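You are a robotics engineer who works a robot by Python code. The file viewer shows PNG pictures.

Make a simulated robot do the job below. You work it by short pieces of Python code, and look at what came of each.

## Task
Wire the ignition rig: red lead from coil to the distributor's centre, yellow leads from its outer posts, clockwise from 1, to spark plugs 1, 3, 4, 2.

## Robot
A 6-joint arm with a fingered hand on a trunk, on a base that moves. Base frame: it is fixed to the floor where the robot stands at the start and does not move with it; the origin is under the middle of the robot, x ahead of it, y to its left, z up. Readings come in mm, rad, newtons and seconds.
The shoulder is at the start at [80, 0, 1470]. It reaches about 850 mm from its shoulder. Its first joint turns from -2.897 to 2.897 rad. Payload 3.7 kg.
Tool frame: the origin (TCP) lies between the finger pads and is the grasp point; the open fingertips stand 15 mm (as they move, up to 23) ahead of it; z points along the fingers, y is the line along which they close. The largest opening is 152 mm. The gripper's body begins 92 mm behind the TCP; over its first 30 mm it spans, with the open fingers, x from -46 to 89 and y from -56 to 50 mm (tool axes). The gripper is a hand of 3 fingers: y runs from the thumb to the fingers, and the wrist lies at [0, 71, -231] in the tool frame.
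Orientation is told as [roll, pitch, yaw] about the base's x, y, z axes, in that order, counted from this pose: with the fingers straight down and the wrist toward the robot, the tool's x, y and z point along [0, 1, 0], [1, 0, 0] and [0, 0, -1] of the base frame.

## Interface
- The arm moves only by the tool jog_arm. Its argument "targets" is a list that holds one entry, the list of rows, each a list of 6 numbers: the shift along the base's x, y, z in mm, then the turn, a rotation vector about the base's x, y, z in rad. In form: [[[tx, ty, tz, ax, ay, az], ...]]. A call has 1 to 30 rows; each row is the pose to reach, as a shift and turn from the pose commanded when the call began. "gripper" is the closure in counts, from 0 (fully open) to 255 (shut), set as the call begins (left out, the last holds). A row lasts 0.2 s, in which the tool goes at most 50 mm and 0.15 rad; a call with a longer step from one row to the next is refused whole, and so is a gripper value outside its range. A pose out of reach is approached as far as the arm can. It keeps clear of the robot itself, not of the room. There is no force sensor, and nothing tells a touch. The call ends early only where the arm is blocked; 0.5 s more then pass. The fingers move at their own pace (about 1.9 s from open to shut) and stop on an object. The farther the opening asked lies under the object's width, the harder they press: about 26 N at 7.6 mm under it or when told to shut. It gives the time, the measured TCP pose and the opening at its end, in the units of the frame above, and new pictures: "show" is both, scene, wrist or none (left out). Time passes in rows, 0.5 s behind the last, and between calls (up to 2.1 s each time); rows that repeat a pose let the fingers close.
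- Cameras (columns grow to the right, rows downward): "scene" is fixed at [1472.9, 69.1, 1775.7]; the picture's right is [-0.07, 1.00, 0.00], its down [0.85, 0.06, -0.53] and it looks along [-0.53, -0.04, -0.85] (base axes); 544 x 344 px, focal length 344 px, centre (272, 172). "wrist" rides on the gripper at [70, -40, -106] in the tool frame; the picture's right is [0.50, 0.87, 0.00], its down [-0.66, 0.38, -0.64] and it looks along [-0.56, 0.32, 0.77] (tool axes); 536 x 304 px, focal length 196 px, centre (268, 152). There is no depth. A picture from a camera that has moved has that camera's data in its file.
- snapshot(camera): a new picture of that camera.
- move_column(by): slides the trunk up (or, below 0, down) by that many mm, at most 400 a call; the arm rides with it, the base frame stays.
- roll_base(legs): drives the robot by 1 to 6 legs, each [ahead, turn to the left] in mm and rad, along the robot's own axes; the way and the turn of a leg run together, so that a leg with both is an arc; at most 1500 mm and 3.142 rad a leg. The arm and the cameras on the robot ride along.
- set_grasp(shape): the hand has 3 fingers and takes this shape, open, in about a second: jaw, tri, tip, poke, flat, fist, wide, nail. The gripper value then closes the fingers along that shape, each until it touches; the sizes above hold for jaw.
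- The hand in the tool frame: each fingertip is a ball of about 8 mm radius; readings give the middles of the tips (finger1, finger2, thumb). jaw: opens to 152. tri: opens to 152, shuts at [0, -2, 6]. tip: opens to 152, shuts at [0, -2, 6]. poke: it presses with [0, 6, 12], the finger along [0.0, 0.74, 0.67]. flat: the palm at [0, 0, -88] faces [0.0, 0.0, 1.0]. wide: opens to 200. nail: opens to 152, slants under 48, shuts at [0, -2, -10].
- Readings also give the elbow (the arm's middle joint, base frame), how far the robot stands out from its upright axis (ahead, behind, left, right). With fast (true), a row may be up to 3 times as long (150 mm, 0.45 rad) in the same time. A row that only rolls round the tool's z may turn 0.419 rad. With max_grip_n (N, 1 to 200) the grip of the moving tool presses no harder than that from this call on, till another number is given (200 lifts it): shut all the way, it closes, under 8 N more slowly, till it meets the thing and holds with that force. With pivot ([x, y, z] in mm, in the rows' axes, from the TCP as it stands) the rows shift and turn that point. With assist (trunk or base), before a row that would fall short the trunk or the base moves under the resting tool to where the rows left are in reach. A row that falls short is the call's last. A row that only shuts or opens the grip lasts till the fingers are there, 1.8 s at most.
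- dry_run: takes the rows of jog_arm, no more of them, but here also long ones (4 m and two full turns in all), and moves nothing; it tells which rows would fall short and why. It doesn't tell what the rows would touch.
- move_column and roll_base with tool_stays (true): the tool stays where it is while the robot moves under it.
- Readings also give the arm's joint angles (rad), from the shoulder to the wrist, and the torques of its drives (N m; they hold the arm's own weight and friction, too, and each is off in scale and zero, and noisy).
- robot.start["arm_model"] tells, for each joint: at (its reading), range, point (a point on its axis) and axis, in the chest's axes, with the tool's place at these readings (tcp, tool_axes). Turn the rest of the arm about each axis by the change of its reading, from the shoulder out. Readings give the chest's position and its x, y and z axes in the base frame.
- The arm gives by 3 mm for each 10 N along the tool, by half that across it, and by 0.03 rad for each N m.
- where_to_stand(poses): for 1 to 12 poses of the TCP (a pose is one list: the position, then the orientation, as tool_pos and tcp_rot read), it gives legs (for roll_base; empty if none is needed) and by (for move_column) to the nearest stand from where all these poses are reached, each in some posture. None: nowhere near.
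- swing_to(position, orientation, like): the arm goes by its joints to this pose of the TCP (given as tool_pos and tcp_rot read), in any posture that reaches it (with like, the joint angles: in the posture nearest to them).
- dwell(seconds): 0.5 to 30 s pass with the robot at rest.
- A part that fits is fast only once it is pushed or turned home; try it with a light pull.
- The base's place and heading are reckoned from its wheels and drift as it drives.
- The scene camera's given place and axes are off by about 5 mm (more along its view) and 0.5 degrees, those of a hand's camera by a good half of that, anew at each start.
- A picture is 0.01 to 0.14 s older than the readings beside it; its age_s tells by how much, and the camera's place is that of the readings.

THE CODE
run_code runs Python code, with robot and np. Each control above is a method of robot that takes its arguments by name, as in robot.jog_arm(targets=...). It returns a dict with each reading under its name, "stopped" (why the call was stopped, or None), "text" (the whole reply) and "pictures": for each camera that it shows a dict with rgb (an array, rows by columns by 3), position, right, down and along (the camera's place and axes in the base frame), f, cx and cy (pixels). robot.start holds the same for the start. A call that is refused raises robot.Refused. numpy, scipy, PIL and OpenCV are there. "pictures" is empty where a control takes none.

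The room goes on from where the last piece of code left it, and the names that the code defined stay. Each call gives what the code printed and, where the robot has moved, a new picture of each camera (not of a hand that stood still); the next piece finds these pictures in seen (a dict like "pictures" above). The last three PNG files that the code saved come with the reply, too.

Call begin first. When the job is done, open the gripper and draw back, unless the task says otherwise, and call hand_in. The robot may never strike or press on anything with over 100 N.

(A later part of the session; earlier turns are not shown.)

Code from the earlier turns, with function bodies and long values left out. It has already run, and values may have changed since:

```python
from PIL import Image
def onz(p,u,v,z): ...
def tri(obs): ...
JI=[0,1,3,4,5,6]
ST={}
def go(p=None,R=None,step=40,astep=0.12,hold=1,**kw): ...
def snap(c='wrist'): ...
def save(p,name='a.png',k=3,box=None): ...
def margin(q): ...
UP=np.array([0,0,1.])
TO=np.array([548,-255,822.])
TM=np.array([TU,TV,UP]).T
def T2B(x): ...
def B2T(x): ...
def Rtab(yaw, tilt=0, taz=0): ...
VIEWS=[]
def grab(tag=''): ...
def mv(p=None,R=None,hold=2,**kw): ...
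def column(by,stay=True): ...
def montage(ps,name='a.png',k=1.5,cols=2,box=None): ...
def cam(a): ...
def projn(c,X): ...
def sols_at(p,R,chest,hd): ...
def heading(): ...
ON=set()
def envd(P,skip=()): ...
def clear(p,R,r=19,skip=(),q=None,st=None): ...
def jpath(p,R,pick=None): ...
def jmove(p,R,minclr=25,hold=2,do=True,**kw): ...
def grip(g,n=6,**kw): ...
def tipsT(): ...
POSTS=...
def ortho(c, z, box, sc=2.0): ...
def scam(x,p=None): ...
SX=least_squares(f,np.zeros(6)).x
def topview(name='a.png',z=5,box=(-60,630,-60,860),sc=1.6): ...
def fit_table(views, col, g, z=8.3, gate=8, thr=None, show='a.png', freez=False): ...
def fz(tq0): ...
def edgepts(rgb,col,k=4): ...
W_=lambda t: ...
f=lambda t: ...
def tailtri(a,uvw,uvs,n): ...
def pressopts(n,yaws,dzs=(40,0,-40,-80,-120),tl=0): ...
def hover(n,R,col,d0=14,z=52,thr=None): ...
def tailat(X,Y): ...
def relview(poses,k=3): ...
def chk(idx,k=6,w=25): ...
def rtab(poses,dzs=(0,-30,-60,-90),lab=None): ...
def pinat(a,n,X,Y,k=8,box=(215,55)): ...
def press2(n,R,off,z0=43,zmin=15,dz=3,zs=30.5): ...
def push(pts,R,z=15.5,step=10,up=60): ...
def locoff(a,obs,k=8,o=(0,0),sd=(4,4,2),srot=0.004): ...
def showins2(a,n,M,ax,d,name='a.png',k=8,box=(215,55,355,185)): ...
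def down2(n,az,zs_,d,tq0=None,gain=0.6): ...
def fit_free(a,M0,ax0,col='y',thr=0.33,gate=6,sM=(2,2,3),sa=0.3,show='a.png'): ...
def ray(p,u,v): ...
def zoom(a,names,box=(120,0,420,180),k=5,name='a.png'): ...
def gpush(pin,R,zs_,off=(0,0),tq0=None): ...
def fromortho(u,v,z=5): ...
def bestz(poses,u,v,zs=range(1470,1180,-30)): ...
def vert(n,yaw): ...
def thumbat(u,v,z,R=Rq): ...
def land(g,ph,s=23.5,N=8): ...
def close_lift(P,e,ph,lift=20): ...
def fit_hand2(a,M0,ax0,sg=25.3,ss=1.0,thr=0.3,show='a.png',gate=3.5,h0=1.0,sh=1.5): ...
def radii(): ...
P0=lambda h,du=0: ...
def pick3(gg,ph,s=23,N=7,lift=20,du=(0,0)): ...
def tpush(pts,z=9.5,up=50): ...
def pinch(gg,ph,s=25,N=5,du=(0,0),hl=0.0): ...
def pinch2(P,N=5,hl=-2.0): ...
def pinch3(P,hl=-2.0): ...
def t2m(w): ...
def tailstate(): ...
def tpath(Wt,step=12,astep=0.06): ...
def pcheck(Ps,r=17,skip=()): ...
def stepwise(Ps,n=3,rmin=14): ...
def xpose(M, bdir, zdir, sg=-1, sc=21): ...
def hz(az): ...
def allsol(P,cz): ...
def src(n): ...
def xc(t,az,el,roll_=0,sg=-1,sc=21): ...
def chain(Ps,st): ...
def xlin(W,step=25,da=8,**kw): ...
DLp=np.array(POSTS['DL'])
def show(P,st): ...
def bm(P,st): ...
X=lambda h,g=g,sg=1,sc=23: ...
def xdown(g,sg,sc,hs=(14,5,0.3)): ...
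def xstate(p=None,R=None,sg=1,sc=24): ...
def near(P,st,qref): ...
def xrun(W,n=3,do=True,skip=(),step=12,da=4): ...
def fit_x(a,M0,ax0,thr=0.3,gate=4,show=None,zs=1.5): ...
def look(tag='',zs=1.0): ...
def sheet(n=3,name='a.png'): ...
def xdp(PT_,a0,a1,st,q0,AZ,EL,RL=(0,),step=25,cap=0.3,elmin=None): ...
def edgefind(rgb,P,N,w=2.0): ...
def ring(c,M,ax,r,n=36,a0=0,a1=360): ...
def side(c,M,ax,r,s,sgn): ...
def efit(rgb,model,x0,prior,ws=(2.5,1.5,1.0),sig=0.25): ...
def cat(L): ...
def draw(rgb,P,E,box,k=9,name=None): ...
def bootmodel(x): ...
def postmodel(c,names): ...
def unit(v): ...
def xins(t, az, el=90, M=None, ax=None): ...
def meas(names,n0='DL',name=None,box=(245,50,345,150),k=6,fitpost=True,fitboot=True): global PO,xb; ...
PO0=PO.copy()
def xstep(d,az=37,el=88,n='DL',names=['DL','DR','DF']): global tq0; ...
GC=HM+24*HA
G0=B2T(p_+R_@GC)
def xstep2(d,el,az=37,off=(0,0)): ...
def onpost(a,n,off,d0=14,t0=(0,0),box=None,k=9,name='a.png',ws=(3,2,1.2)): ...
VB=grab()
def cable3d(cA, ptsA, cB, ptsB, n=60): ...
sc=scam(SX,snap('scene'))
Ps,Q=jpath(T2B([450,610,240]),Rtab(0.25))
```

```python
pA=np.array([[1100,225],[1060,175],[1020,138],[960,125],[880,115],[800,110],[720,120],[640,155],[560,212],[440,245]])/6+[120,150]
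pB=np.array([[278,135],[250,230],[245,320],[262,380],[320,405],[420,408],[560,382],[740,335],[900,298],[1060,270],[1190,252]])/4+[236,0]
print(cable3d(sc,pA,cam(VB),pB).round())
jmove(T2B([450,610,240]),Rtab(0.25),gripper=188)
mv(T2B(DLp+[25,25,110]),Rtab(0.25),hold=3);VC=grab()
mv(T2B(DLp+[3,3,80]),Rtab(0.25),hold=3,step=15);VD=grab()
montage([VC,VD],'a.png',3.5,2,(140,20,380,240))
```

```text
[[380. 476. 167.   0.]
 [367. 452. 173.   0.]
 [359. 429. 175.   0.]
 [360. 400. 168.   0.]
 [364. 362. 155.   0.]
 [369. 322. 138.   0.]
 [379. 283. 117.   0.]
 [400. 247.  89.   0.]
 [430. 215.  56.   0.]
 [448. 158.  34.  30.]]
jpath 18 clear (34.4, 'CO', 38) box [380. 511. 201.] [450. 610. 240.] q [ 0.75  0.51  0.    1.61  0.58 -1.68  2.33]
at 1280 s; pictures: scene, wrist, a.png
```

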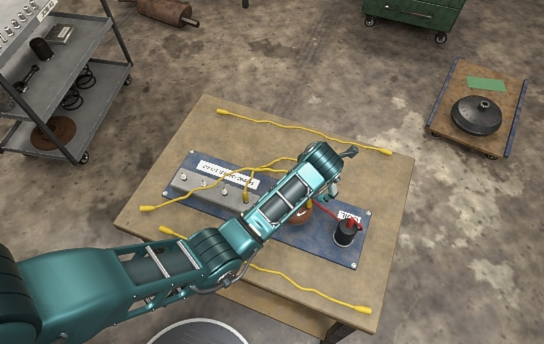

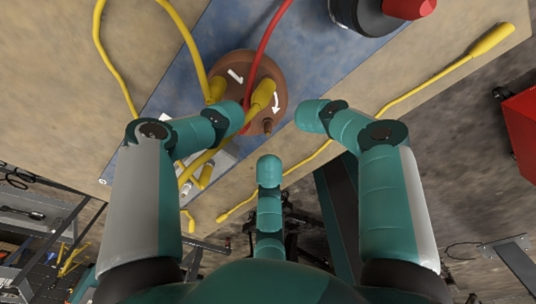

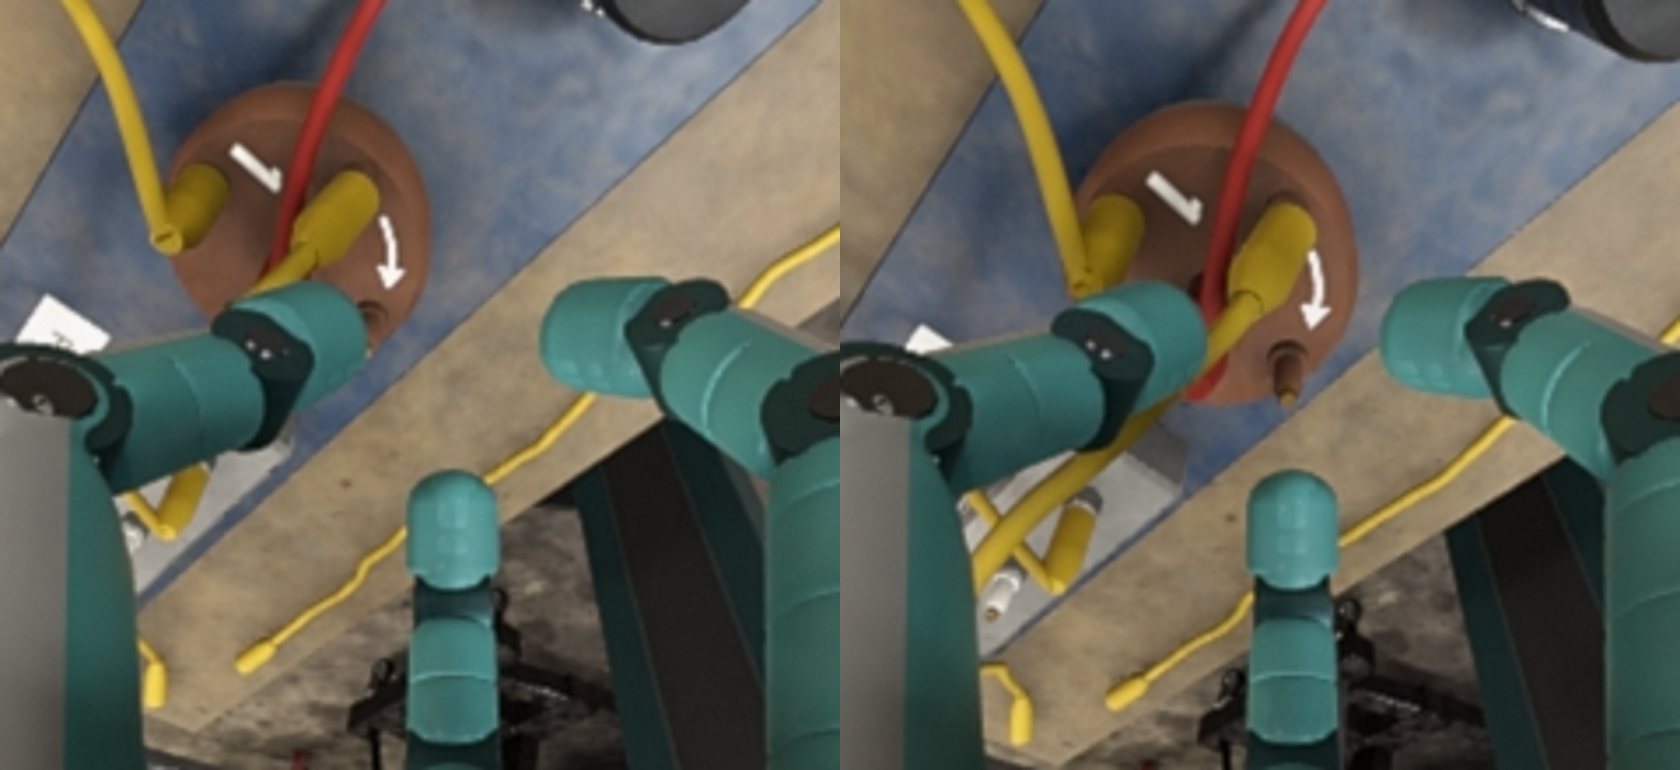

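```python
mv(T2B(DLp+[1,0,52]),Rtab(0.25),hold=3,step=10);VE=grab();zoom(VE,['DF','DL','DR'],box=(210,50,330,170),k=8,name='b.png')
c=cam(VE);xp,sd,P,E,rms=efit(VE['rgb'],postmodel(c,['DF']),np.array([0,0,0,5.12,3.2]),np.array([2,2,1.5,0.05,0.1]),ws=(3,2,1.2));print(xp,sd,rms)
x,im=onpost(VE,'DL',xp[:3],14,(-0.1,-0.2));print((ST['p']-ST['cp'])@TM)
```

```text
DF [476. 785.]
DL [476. 412.]
DR [ 76. 786.]
[ 1.66  0.23 -0.05  5.1   3.25] [0.73 0.72 1.26 0.05 0.09] 0.147893374681206
DL mouth-pin [ -0.3  -0.1 -13.1] tilt 12.8 to 161 rms 0.13
[ 1.43 -1.29  0.01]
at 1282 s; pictures: scene, wrist, b.png, a.png
```

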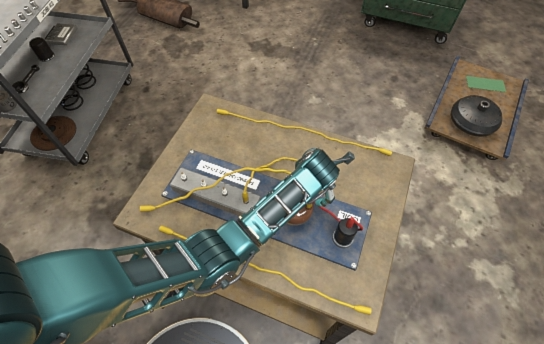

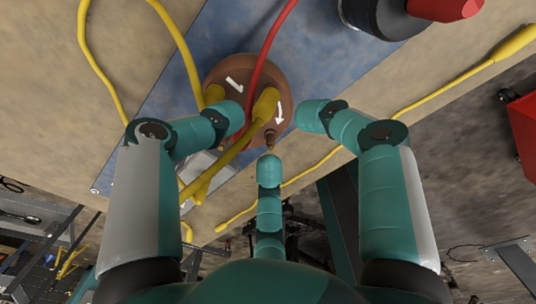

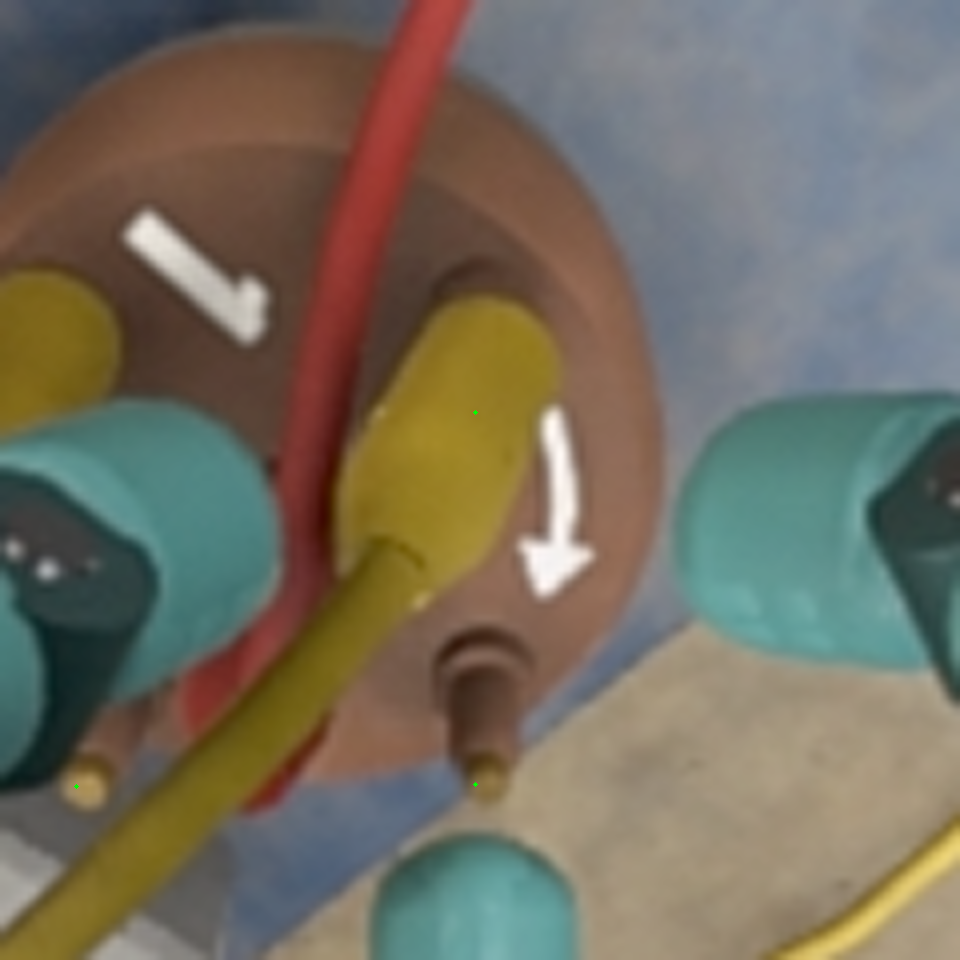

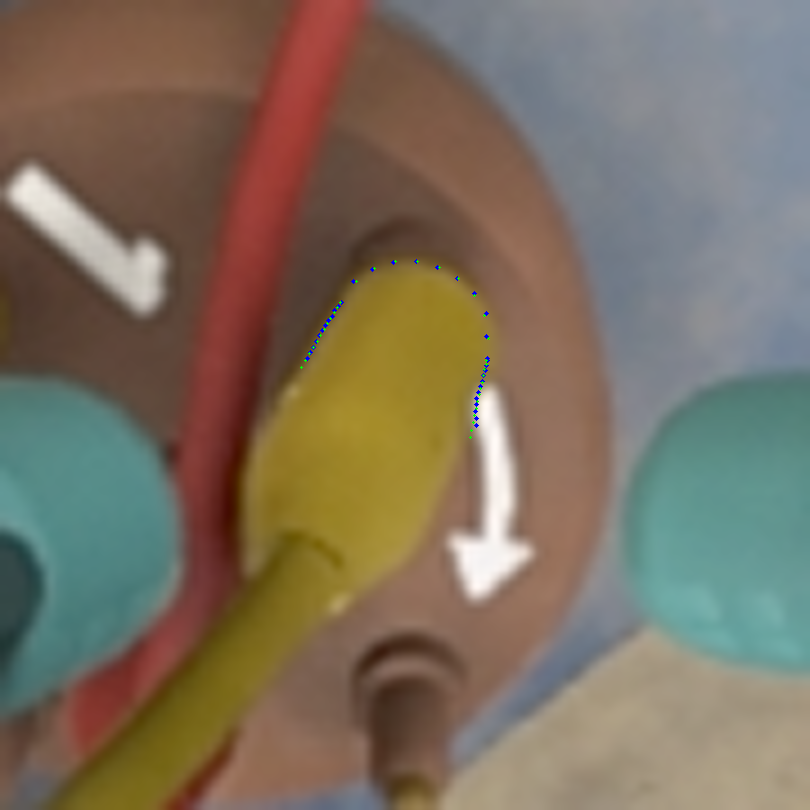

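```python
pin=DLp+[1.2,0,0]
t=B2T(onz(cam(VE),395/8+210,560/8+50,TO[2]+107+26))-pin;print('tail',t)
Rv=Rtab(0.25);off=t[:2]*0.65;L=[]
for z in (38,28,21.5):
    mv(T2B(pin+[*off,z]),Rv,step=5,hold=2);L.append(grab());print((ST['p']-ST['cp'])@TM)
grip(212,2);L.append(grab());print(radii())
go(gripper=255,max_grip_n=8,hold=3);L.append(grab());print(radii(),(tipsT()-pin).round(1))
montage(L,'a.png',4,3,(215,65,335,185))
```

```text
tail [-4.76 -7.79 26.  ]
[-0.45 -2.33  0.31]
[-0.53 -0.53  0.81]
[ 0.36 -1.68 -1.09]
[22.5 22.1 21.9]
[16.3 12.5 14.1] [[  0.8   9.6  13.3]
 [  6.6 -14.9  13.5]
 [-16.1 -10.5  14.7]]
at 1288 s; pictures: scene, wrist, a.png
```

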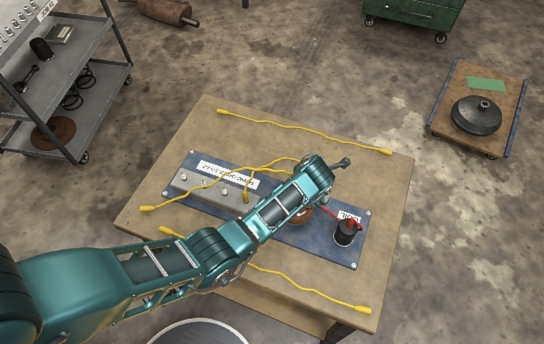

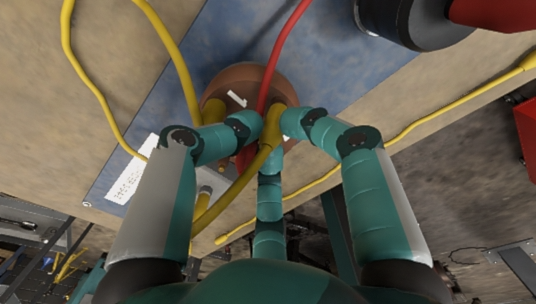

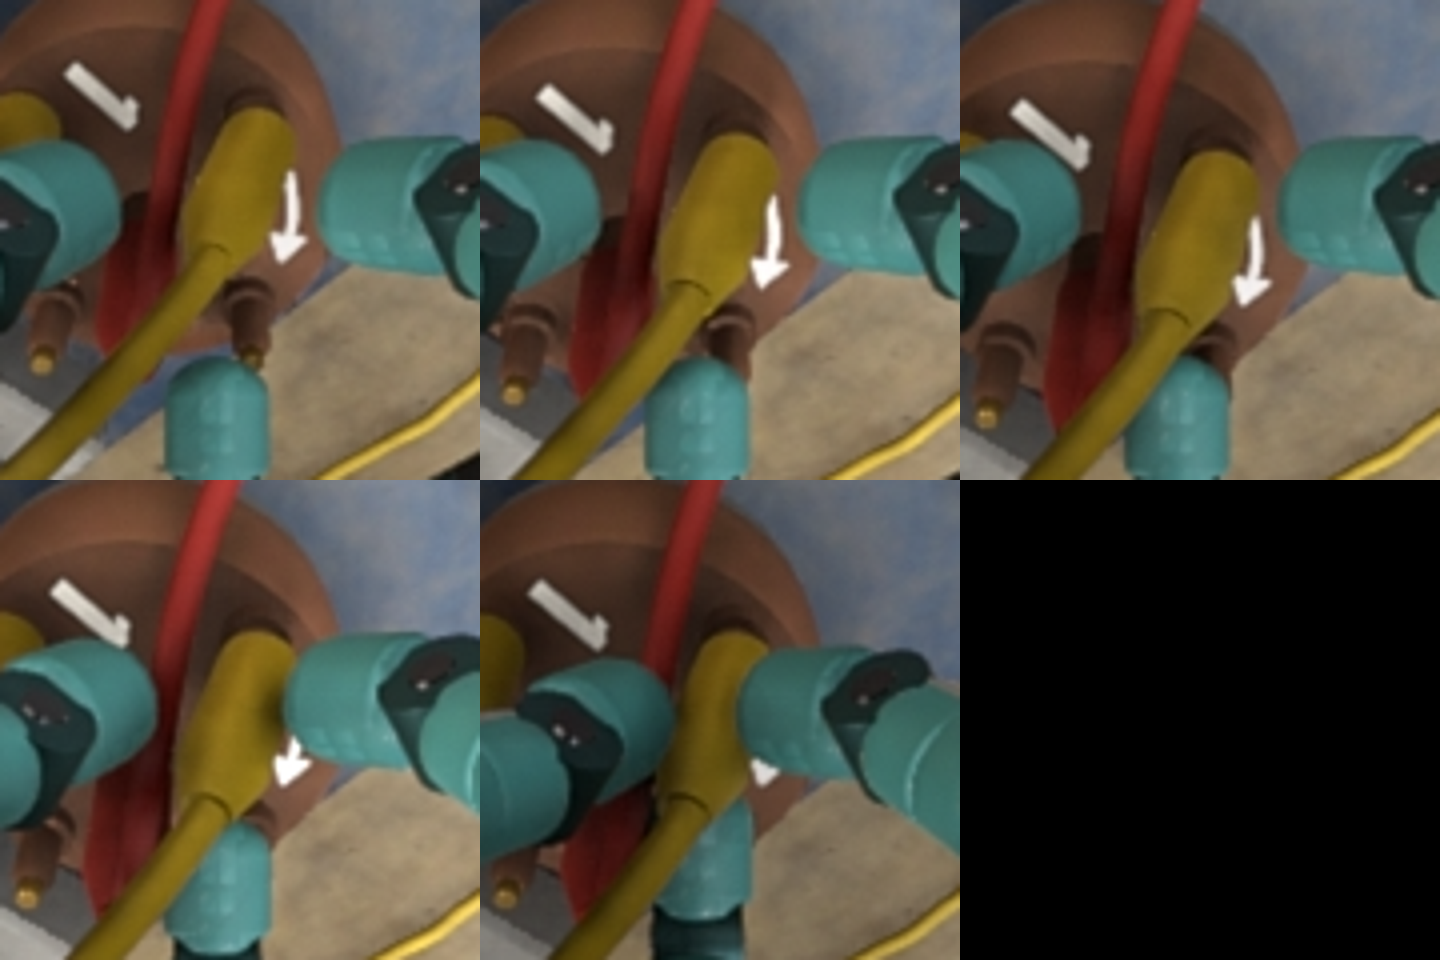

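```python
tq0=np.array(ST['r']['joint torques'])
mv(T2B(pin+[-0.5,-1.0,21]),Rv,step=1.5,hold=2);print(radii(),(tipsT().mean(0)-pin).round(1),fz(tq0))
go(gripper=255,max_grip_n=20,hold=3);print(radii(),(tipsT().mean(0)-pin).round(1),fz(tq0))
gpush(pin,Rv,[19,16,13,10,7,4],off=(-0.3,-0.6),tq0=tq0)
```

```text
[16.3 13.3 14.1] [-0.9 -2.4 15.2] [-1.24 -2.91 -0.05]
[14.6 12.5 13.4] [-0.6 -2.5 15. ] [-1.34 -2.31 -1.17]
z 19 err [-1.3  0.   1. ] F [-1.4 -3.2  1.9] tips mean [-1.7 -0.2 13.9] r [14.6 12.5 13.4]
z 16 err [-0.6 -0.2  2.9] F [-1.8 -2.6  3. ] tips mean [-0.9 -0.5 12.8] r [14.6 12.5 13.4]
z 13 err [-0.6 -0.3  5.6] F [-1.7 -2.1  5.6] tips mean [-0.8 -0.3 12.3] r [14.6 12.2 13.4]
z 10 err [-1.4 -1.6  7. ] F [-1.2 -2.8  7.9] tips mean [-1.7 -1.7 10.7] r [14.6 12.2 13.4]
z 7 err [-0.5  0.   9. ] F [-0.9 -2.8 10.3] tips mean [-0.9  0.2 10.2] r [14.6 11.5 13.4]
z 4 err [-1.2  0.9  9. ] F [-0.3 -3.2 11. ] tips mean [-1.6  1.1  7.2] r [14.6 11.5 13.4]
at 1295 s; pictures: scene, wrist, a.png
```

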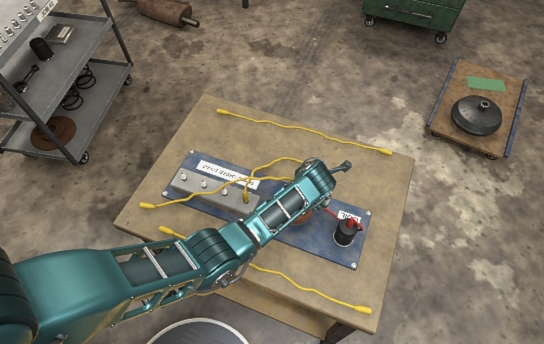

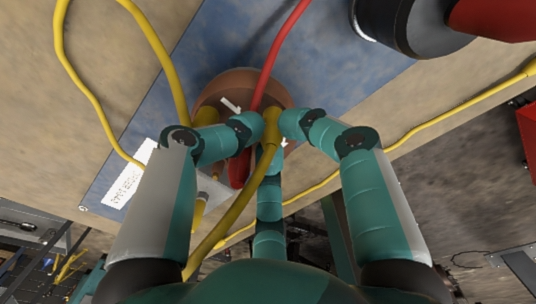

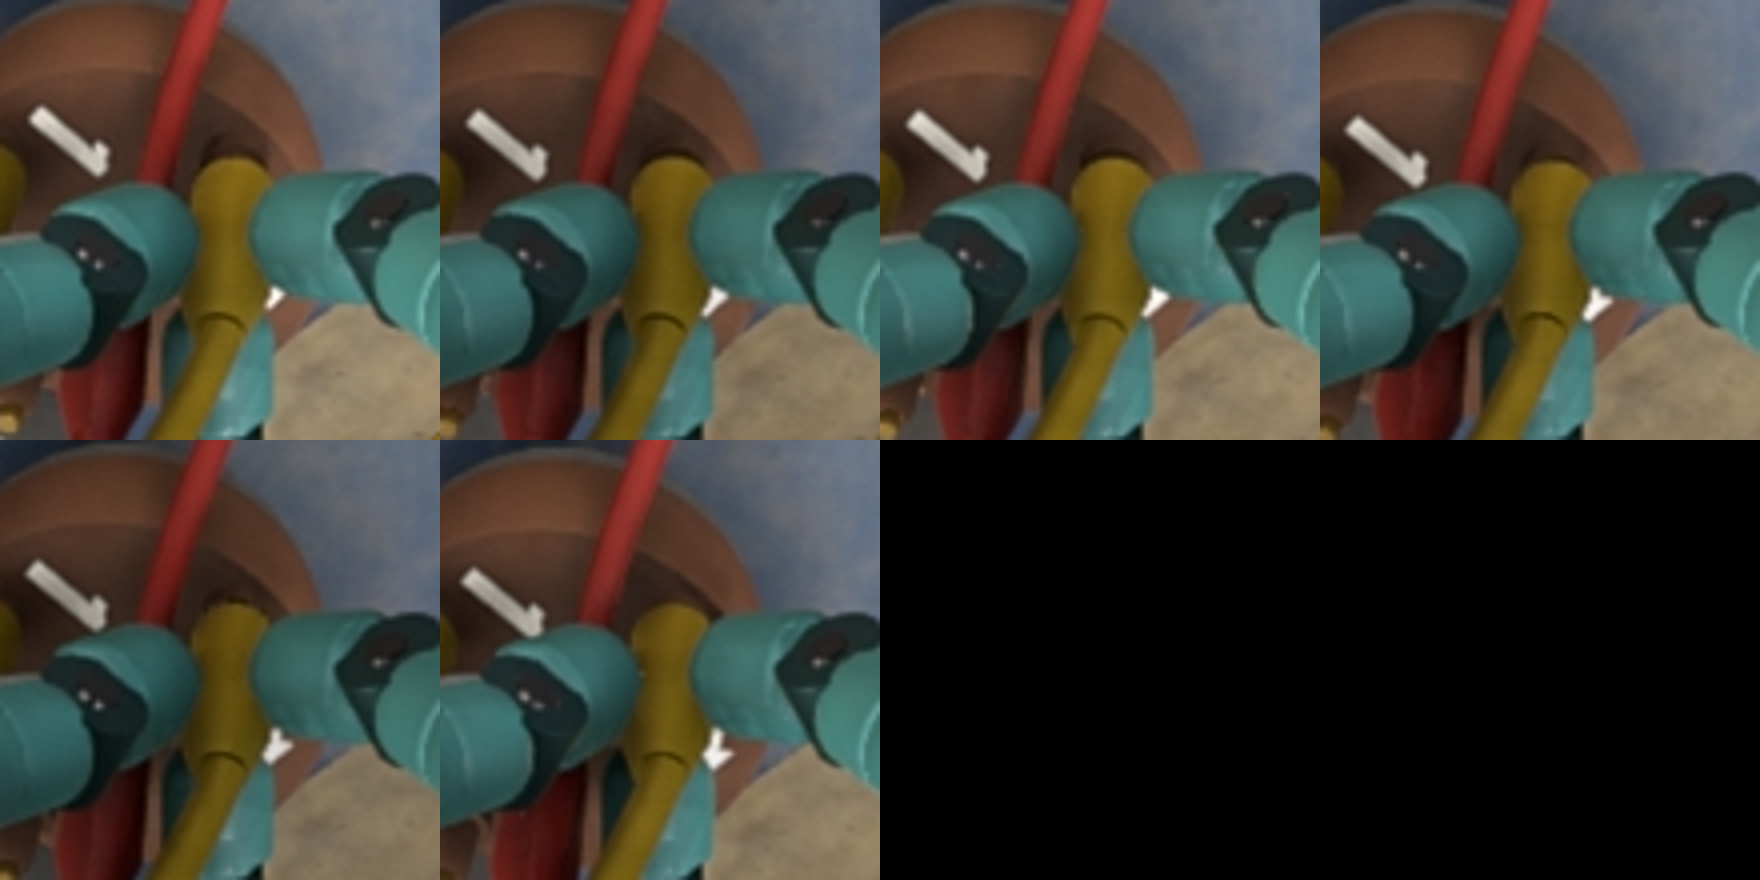

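```python
gpush(pin,Rv,[1,-2,-5,-8],off=(-0.3,-0.6),tq0=tq0)
```

```text
z 1 err [-0.9 -0.4 11.2] F [-0.1 -2.8 12.8] tips mean [-1.   0.2  6.9] r [14.6 11.5 12.2]
z -2 err [-1.  -0.3 13.8] F [ 1.1 -2.5 15.8] tips mean [-1.1  0.3  6.5] r [14.6 11.5 12.2]
z -5 err [-2.  -0.4 16.4] F [ 2.  -1.7 19. ] tips mean [-2.1  0.2  6.1] r [14.6 11.5 12.2]
z -8 err [-2.  -0.  18.9] F [ 1.4 -2.8 21.2] tips mean [-1.9  0.9  5.6] r [15.7 11.5 12.2]
at 1297 s; pictures: scene, wrist, a.png
```

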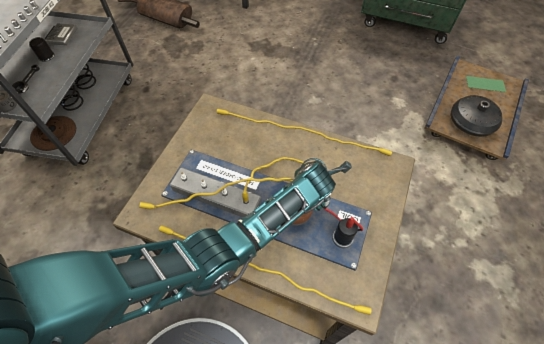

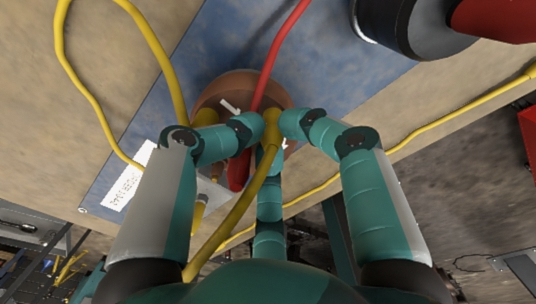

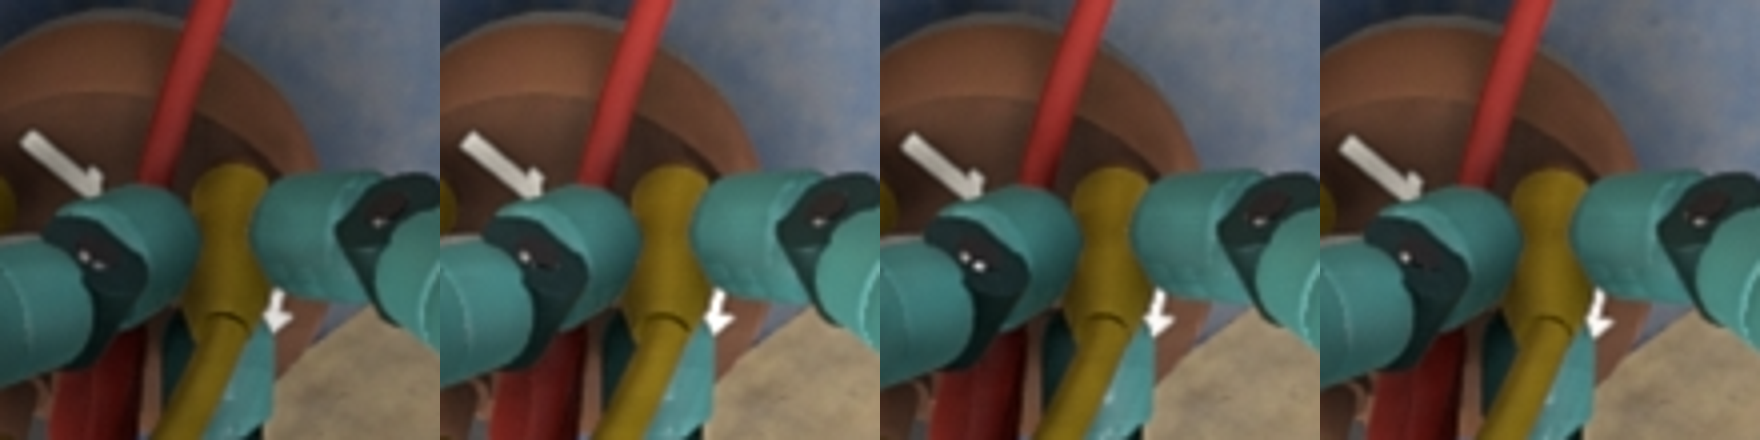

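```python
gpush(pin,Rv,[2,12,16,18.5,10,5,12],off=(-0.8,-1.0),tq0=tq0)
grip(195,3,max_grip_n=200)
mv(T2B(pin+[1,2,45]),Rv,step=6,hold=1);VF=grab();mv(T2B(pin+[25,30,100]),Rv,step=15,hold=2);VG=grab()
montage([VF,VG],'b.png',5,2,(190,40,340,190))
```

```text
z 2 err [-1.4  0.4  9.5] F [0.6 0.2 8.2] tips mean [-1.7  0.9  6.2] r [15.7 11.5 12.2]
z 12 err [ 0.3  0.5 -0.6] F [-2.4  1.6 -2.4] tips mean [-0.7  0.9  5.7] r [15.4 11.5 13.8]
z 16 err [-0.   0.5 -4.3] F [-0.2  1.8 -5.6] tips mean [-1.   0.8  6. ] r [15.4 11.5 13.8]
z 18.5 err [-1.2  0.3 -4.9] F [-0.4  2.3 -8.3] tips mean [-2.2  0.5  7.9] r [15.4 11.5 13.8]
z 10 err [-0.6  0.5  1.8] F [-0.6 -0.   0.5] tips mean [-1.6  0.8  6.1] r [15.4 11.5 13.8]
z 5 err [-0.6  0.4  6.4] F [0.5 0.4 5.9] tips mean [-1.1  0.6  5.5] r [15.4 11.5 12.2]
z 12 err [-0.3  0.5  0. ] F [-2.   0.6 -0.6] tips mean [-1.   0.6  6.1] r [15.4 11.5 12.4]
at 1310 s; pictures: scene, wrist, a.png, b.png
```

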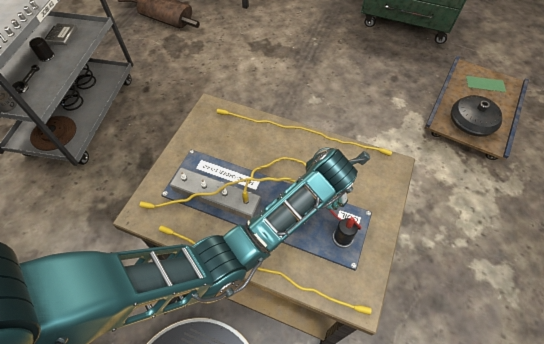

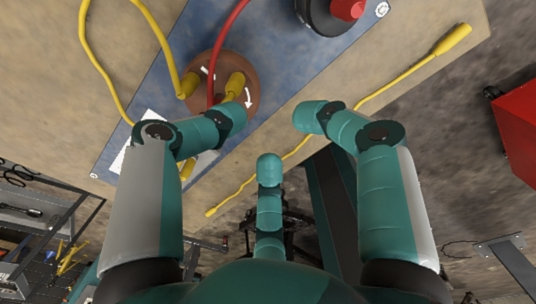

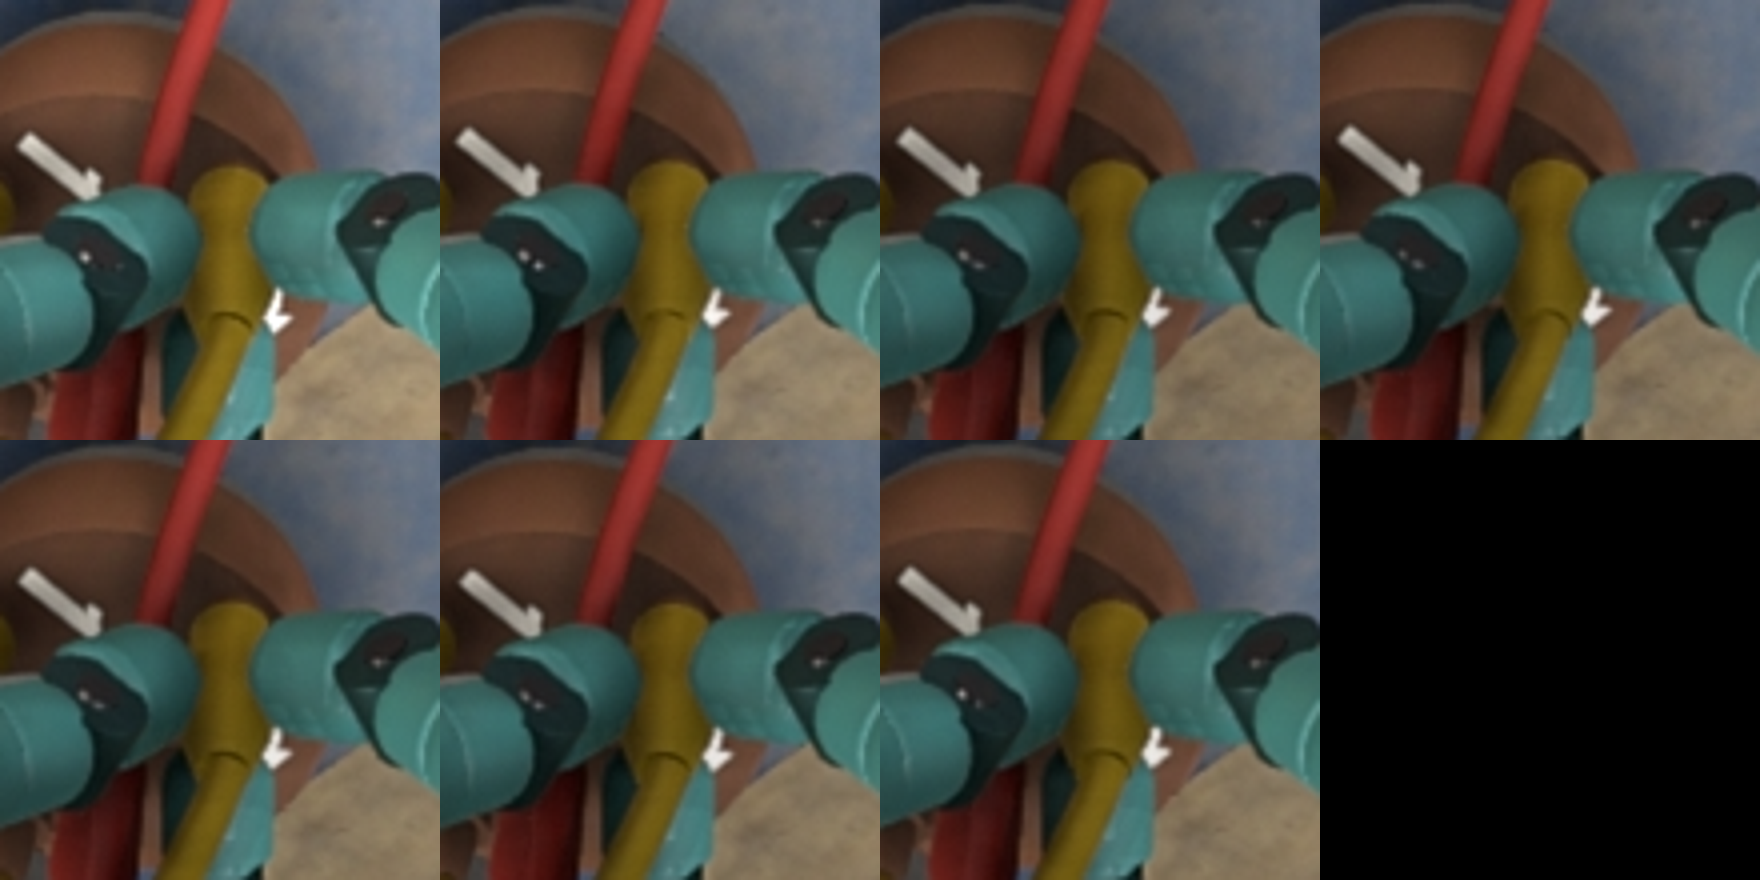

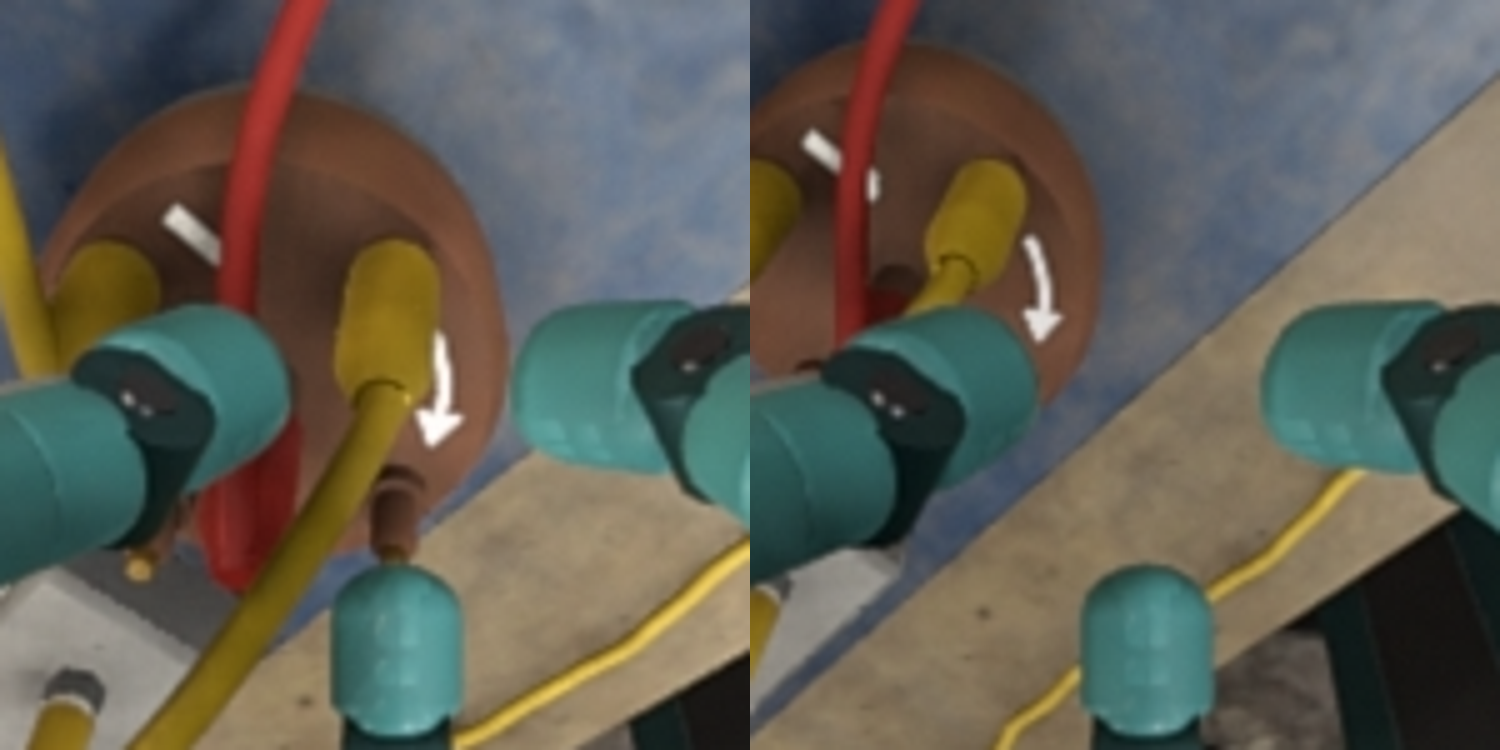

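```python
ON.add('DL')
mv(T2B([500,540,230]),Rtab(0.25),gripper=90,hold=0)
jmove(T2B([540,130,150]),Rtab(-0.4),hold=3)
a=grab();Image.fromarray(ortho(cam(a),8,(400,600,-30,230),5)).save('a.png');topview('b.png',box=(130,630,-60,800),sc=1.8);print(ST['q'],ST['chest'])
```

```text
jpath 47 clear (59.4, 'DC', 24) box [323. 116. 150.] [540. 544. 256.] q [-0.77  0.1   0.    1.87 -0.63 -1.64 -2.13]
[-0.78  0.1   0.    1.87 -0.64 -1.64 -2.13] [1475.4 -219.9 1468. ]
at 1322 s; pictures: scene, wrist, a.png, b.png
```

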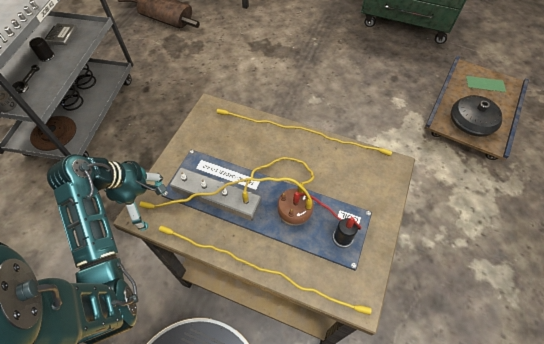

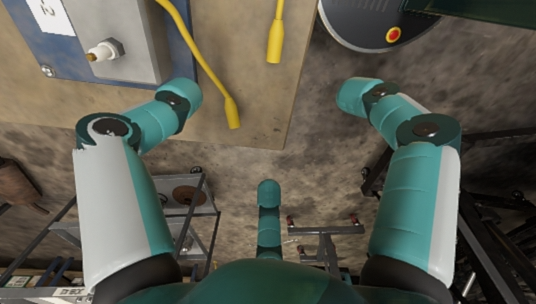

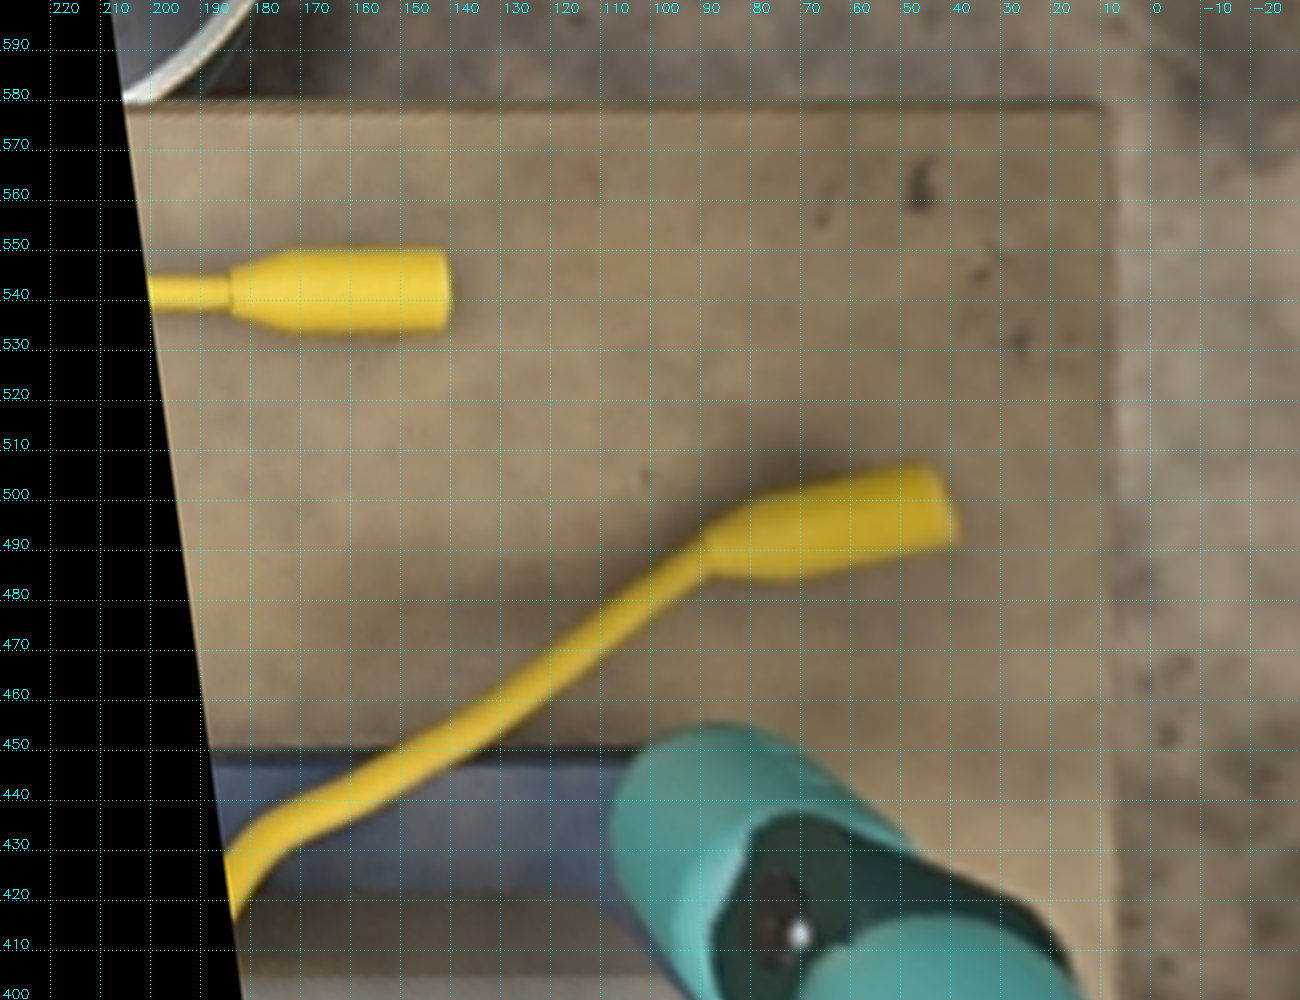

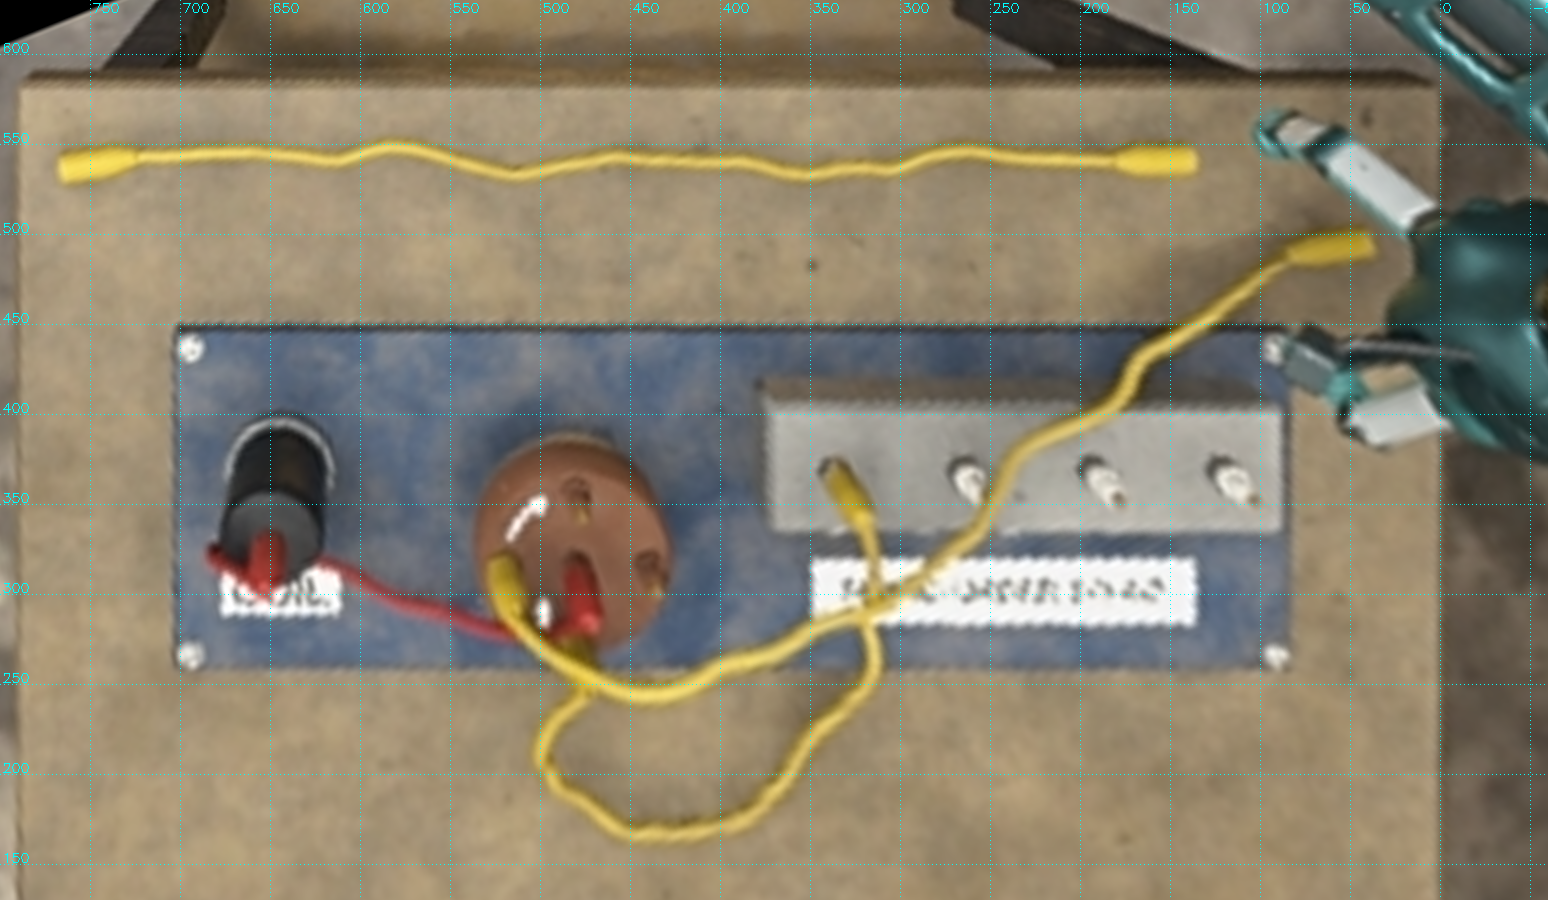

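```python
kw=dict(sg=-1,sc=22);P3p=np.array(POSTS['P3'])
g=fit_table([a],'y',(499,42,-78),show=None)
for az in (-25,-15,-5,5,15):
    print(az,[clear(*xc(P3p+[0,0,d],az,88,**kw),14,skip=('P3',)) for d in (15,-5,-14,-21)])
for cz in (1300,1360,1420,1468):
    st=(np.r_[ST['chest'][:2],cz],heading())
    print(cz,'pick',[(round(margin(q),2),q[JI].round(1).tolist()) for q in sols_at(*xc([g[0],g[1],8.3],g[2],0,**kw),*st) if abs(q[0])<2])
    for az in (-20,-5,10):print('    ins',az,[(round(margin(q),2),q[JI].round(1).tolist()) for q in sols_at(*xc(P3p+[0,0,-10],az,88,**kw),*st) if abs(q[0])<2])
```

```text
boot at [498.92  45.57] z 8.3 az -78.2 n [79] rms 0.21
-25 [(25.7, 'block', 19), (9.2, 'block', 17), (0.7, 'block', 16), (-6.0, 'block', 16)]
-15 [(24.5, 'block', 19), (8.0, 'block', 17), (0.5, 'block', 16), (-6.5, 'block', 16)]
-5 [(22.5, 'block', 19), (6.2, 'block', 17), (-1.0, 'block', 17), (-6.5, 'block', 16)]
5 [(20.1, 'block', 19), (4.0, 'block', 19), (-3.9, 'block', 17), (-7.6, 'block', 17)]
15 [(18.1, 'block', 19), (-0.6, 'block', 19), (-5.8, 'block', 19), (-11.6, 'block', 17)]
1300 pick [(np.float64(0.33), [-0.7, 0.2, 1.8, -0.3, -1.4, -2.7])]
    ins -20 [(np.float64(0.76), [-0.5, -0.2, 1.8, 1.8, 0.2, -0.2]), (np.float64(0.04), [-0.5, -0.2, 1.8, -1.4, -0.2, 3.0])]
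    ins -5 [(np.float64(0.76), [-0.3, -0.2, 1.8, 1.5, -0.3, 0.1])]
    ins 10 [(np.float64(0.8), [-0.0, -0.2, 1.8, 1.5, -0.9, 0.1])]
1360 pick [(np.float64(0.41), [-0.7, 0.2, 1.6, -0.4, -1.2, -2.6])]
    ins -20 [(np.float64(0.69), [-0.5, -0.1, 1.5, 0.8, 0.3, 0.8]), (np.float64(0.53), [-0.5, -0.1, 1.5, -2.3, -0.3, -2.3])]
    ins -5 [(np.float64(0.39), [-0.3, -0.2, 1.5, -1.1, 0.4, 2.6]), (np.float64(0.78), [-0.3, -0.2, 1.5, 2.1, -0.4, -0.5])]
    ins 10 [(np.float64(0.07), [-0.0, -0.1, 1.5, -1.4, 0.9, 2.9]), (np.float64(1.01), [-0.0, -0.1, 1.5, 1.7, -0.9, -0.2])]
1420 pick [(np.float64(0.5), [-0.7, 0.2, 1.4, -0.4, -1.0, -2.5])]
    ins -20 [(np.float64(0.47), [-0.5, -0.0, 1.1, 0.4, 0.5, 1.2]), (np.float64(0.15), [-0.5, -0.0, 1.1, -2.7, -0.5, -1.9])]
    ins -5 [(np.float64(0.41), [-0.3, -0.1, 1.2, -0.7, 0.5, 2.2]), (np.float64(0.39), [-0.3, -0.1, 1.2, 2.5, -0.5, -1.0])]
    ins 10 [(np.float64(0.01), [-0.0, -0.1, 1.1, -1.2, 0.9, 2.6]), (np.float64(0.95), [-0.0, -0.1, 1.1, 1.9, -0.9, -0.6])]
1468 pick [(np.float64(0.13), [-0.7, 0.2, 1.2, 2.7, 0.8, 0.7]), (np.float64(0.6), [-0.7, 0.2, 1.2, -0.5, -0.8, -2.4])]
    ins -20 [(np.float64(0.2), [-0.5, 0.1, 0.7, 0.3, 0.8, 1.4]), (np.float64(0.01), [-0.5, 0.1, 0.7, -2.9, -0.8, -1.8])]
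    ins -5 [(np.float64(0.19), [-0.3, 0.0, 0.8, -0.5, 0.8, 1.9]), (np.float64(0.21), [-0.3, 0.0, 0.8, 2.7, -0.8, -1.2])]
    ins 10 [(np.float64(0.68), [-0.0, 0.1, 0.7, 2.1, -1.1, -0.9])]
at 1322 s; pictures: none, as the robot has not moved
```

```python
ALL=set(envd(np.zeros((1,3))).keys())
for az in (-35,-30,-25,-20):
    print(az,'P4',[clear(*xc(P3p+[0,0,d],az,86,**kw),20,skip=ALL-{'P4'})[0] for d in (-5,-14,-18)],'block',[clear(*xc(P3p+[0,0,d],az,86,**kw),14,skip=ALL-{'block'})[0] for d in (-14,-18)])
    for cz in (1330,1360,1390,1420):
        st=(np.r_[ST['chest'][:2],cz],heading())
        print('    ',cz,[[q[JI].round(2).tolist() for q in sols_at(*xc(P3p+[0,0,d],az,86,**kw),*st) if abs(q[0])<2 and q[5]<0] for d in (25,-18)])
```

```text
-35 P4 [8.2, -0.1, -3.4] block [1.9, -1.8]
     1330 [[], [[-0.72, -0.02, 1.48, -1.62, -0.62, -2.99]]]
     1360 [[], [[-0.72, 0.01, 1.33, -1.79, -0.64, -2.79]]]
     1390 [[[-0.72, -0.0, 1.4, -1.72, -0.63, -2.88]], [[-0.72, 0.06, 1.16, -1.95, -0.68, -2.58]]]
     1420 [[[-0.72, 0.03, 1.24, -1.88, -0.66, -2.67]], [[-0.72, 0.12, 0.94, -2.11, -0.75, -2.37]]]
-30 P4 [10.5, 3.4, 0.9] block [1.8, -2.0]
     1330 [[[-0.67, -0.09, 1.72, -1.34, -0.51, 2.95]], [[-0.67, -0.07, 1.54, -1.64, -0.49, -2.99]]]
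     1360 [[], [[-0.67, -0.04, 1.39, -1.86, -0.51, -2.74]]]
     1390 [[[-0.67, -0.05, 1.46, -1.77, -0.5, -2.85]], [[-0.67, 0.0, 1.22, -2.06, -0.56, -2.51]]]
     1420 [[[-0.67, -0.02, 1.3, -1.97, -0.54, -2.61]], [[-0.67, 0.06, 1.02, -2.24, -0.64, -2.29]]]
-25 P4 [13.8, 7.8, 6.0] block [1.7, -2.2]
     1330 [[[-0.61, -0.13, 1.77, -1.24, -0.37, 2.86]], [[-0.61, -0.11, 1.58, -1.68, -0.35, -2.96]]]
     1360 [[], [[-0.61, -0.09, 1.44, -1.98, -0.38, -2.64]]]
     1390 [[[-0.61, -0.1, 1.5, -1.86, -0.36, -2.77]], [[-0.61, -0.05, 1.27, -2.23, -0.45, -2.37]]]
     1420 [[[-0.61, -0.07, 1.35, -2.13, -0.41, -2.48]], [[-0.61, 0.01, 1.08, -2.42, -0.54, -2.15]]]
-20 P4 [17.8, 12.6, 11.1] block [1.5, -2.4]
     1330 [[[-0.55, -0.17, 1.8, -1.03, -0.23, 2.64]], [[-0.55, -0.15, 1.62, -1.8, -0.2, -2.85]]]
     1360 [[], [[-0.55, -0.12, 1.48, -2.26, -0.25, -2.38]]]
     1390 [[[-0.55, -0.14, 1.54, -2.09, -0.22, -2.56]], [[-0.55, -0.09, 1.31, -2.54, -0.34, -2.09]]]
     1420 [[[-0.55, -0.1, 1.39, -2.44, -0.3, -2.2]], [[-0.55, -0.03, 1.12, -2.7, -0.46, -1.92]]]
at 1322 s; pictures: none, as the robot has not moved
```

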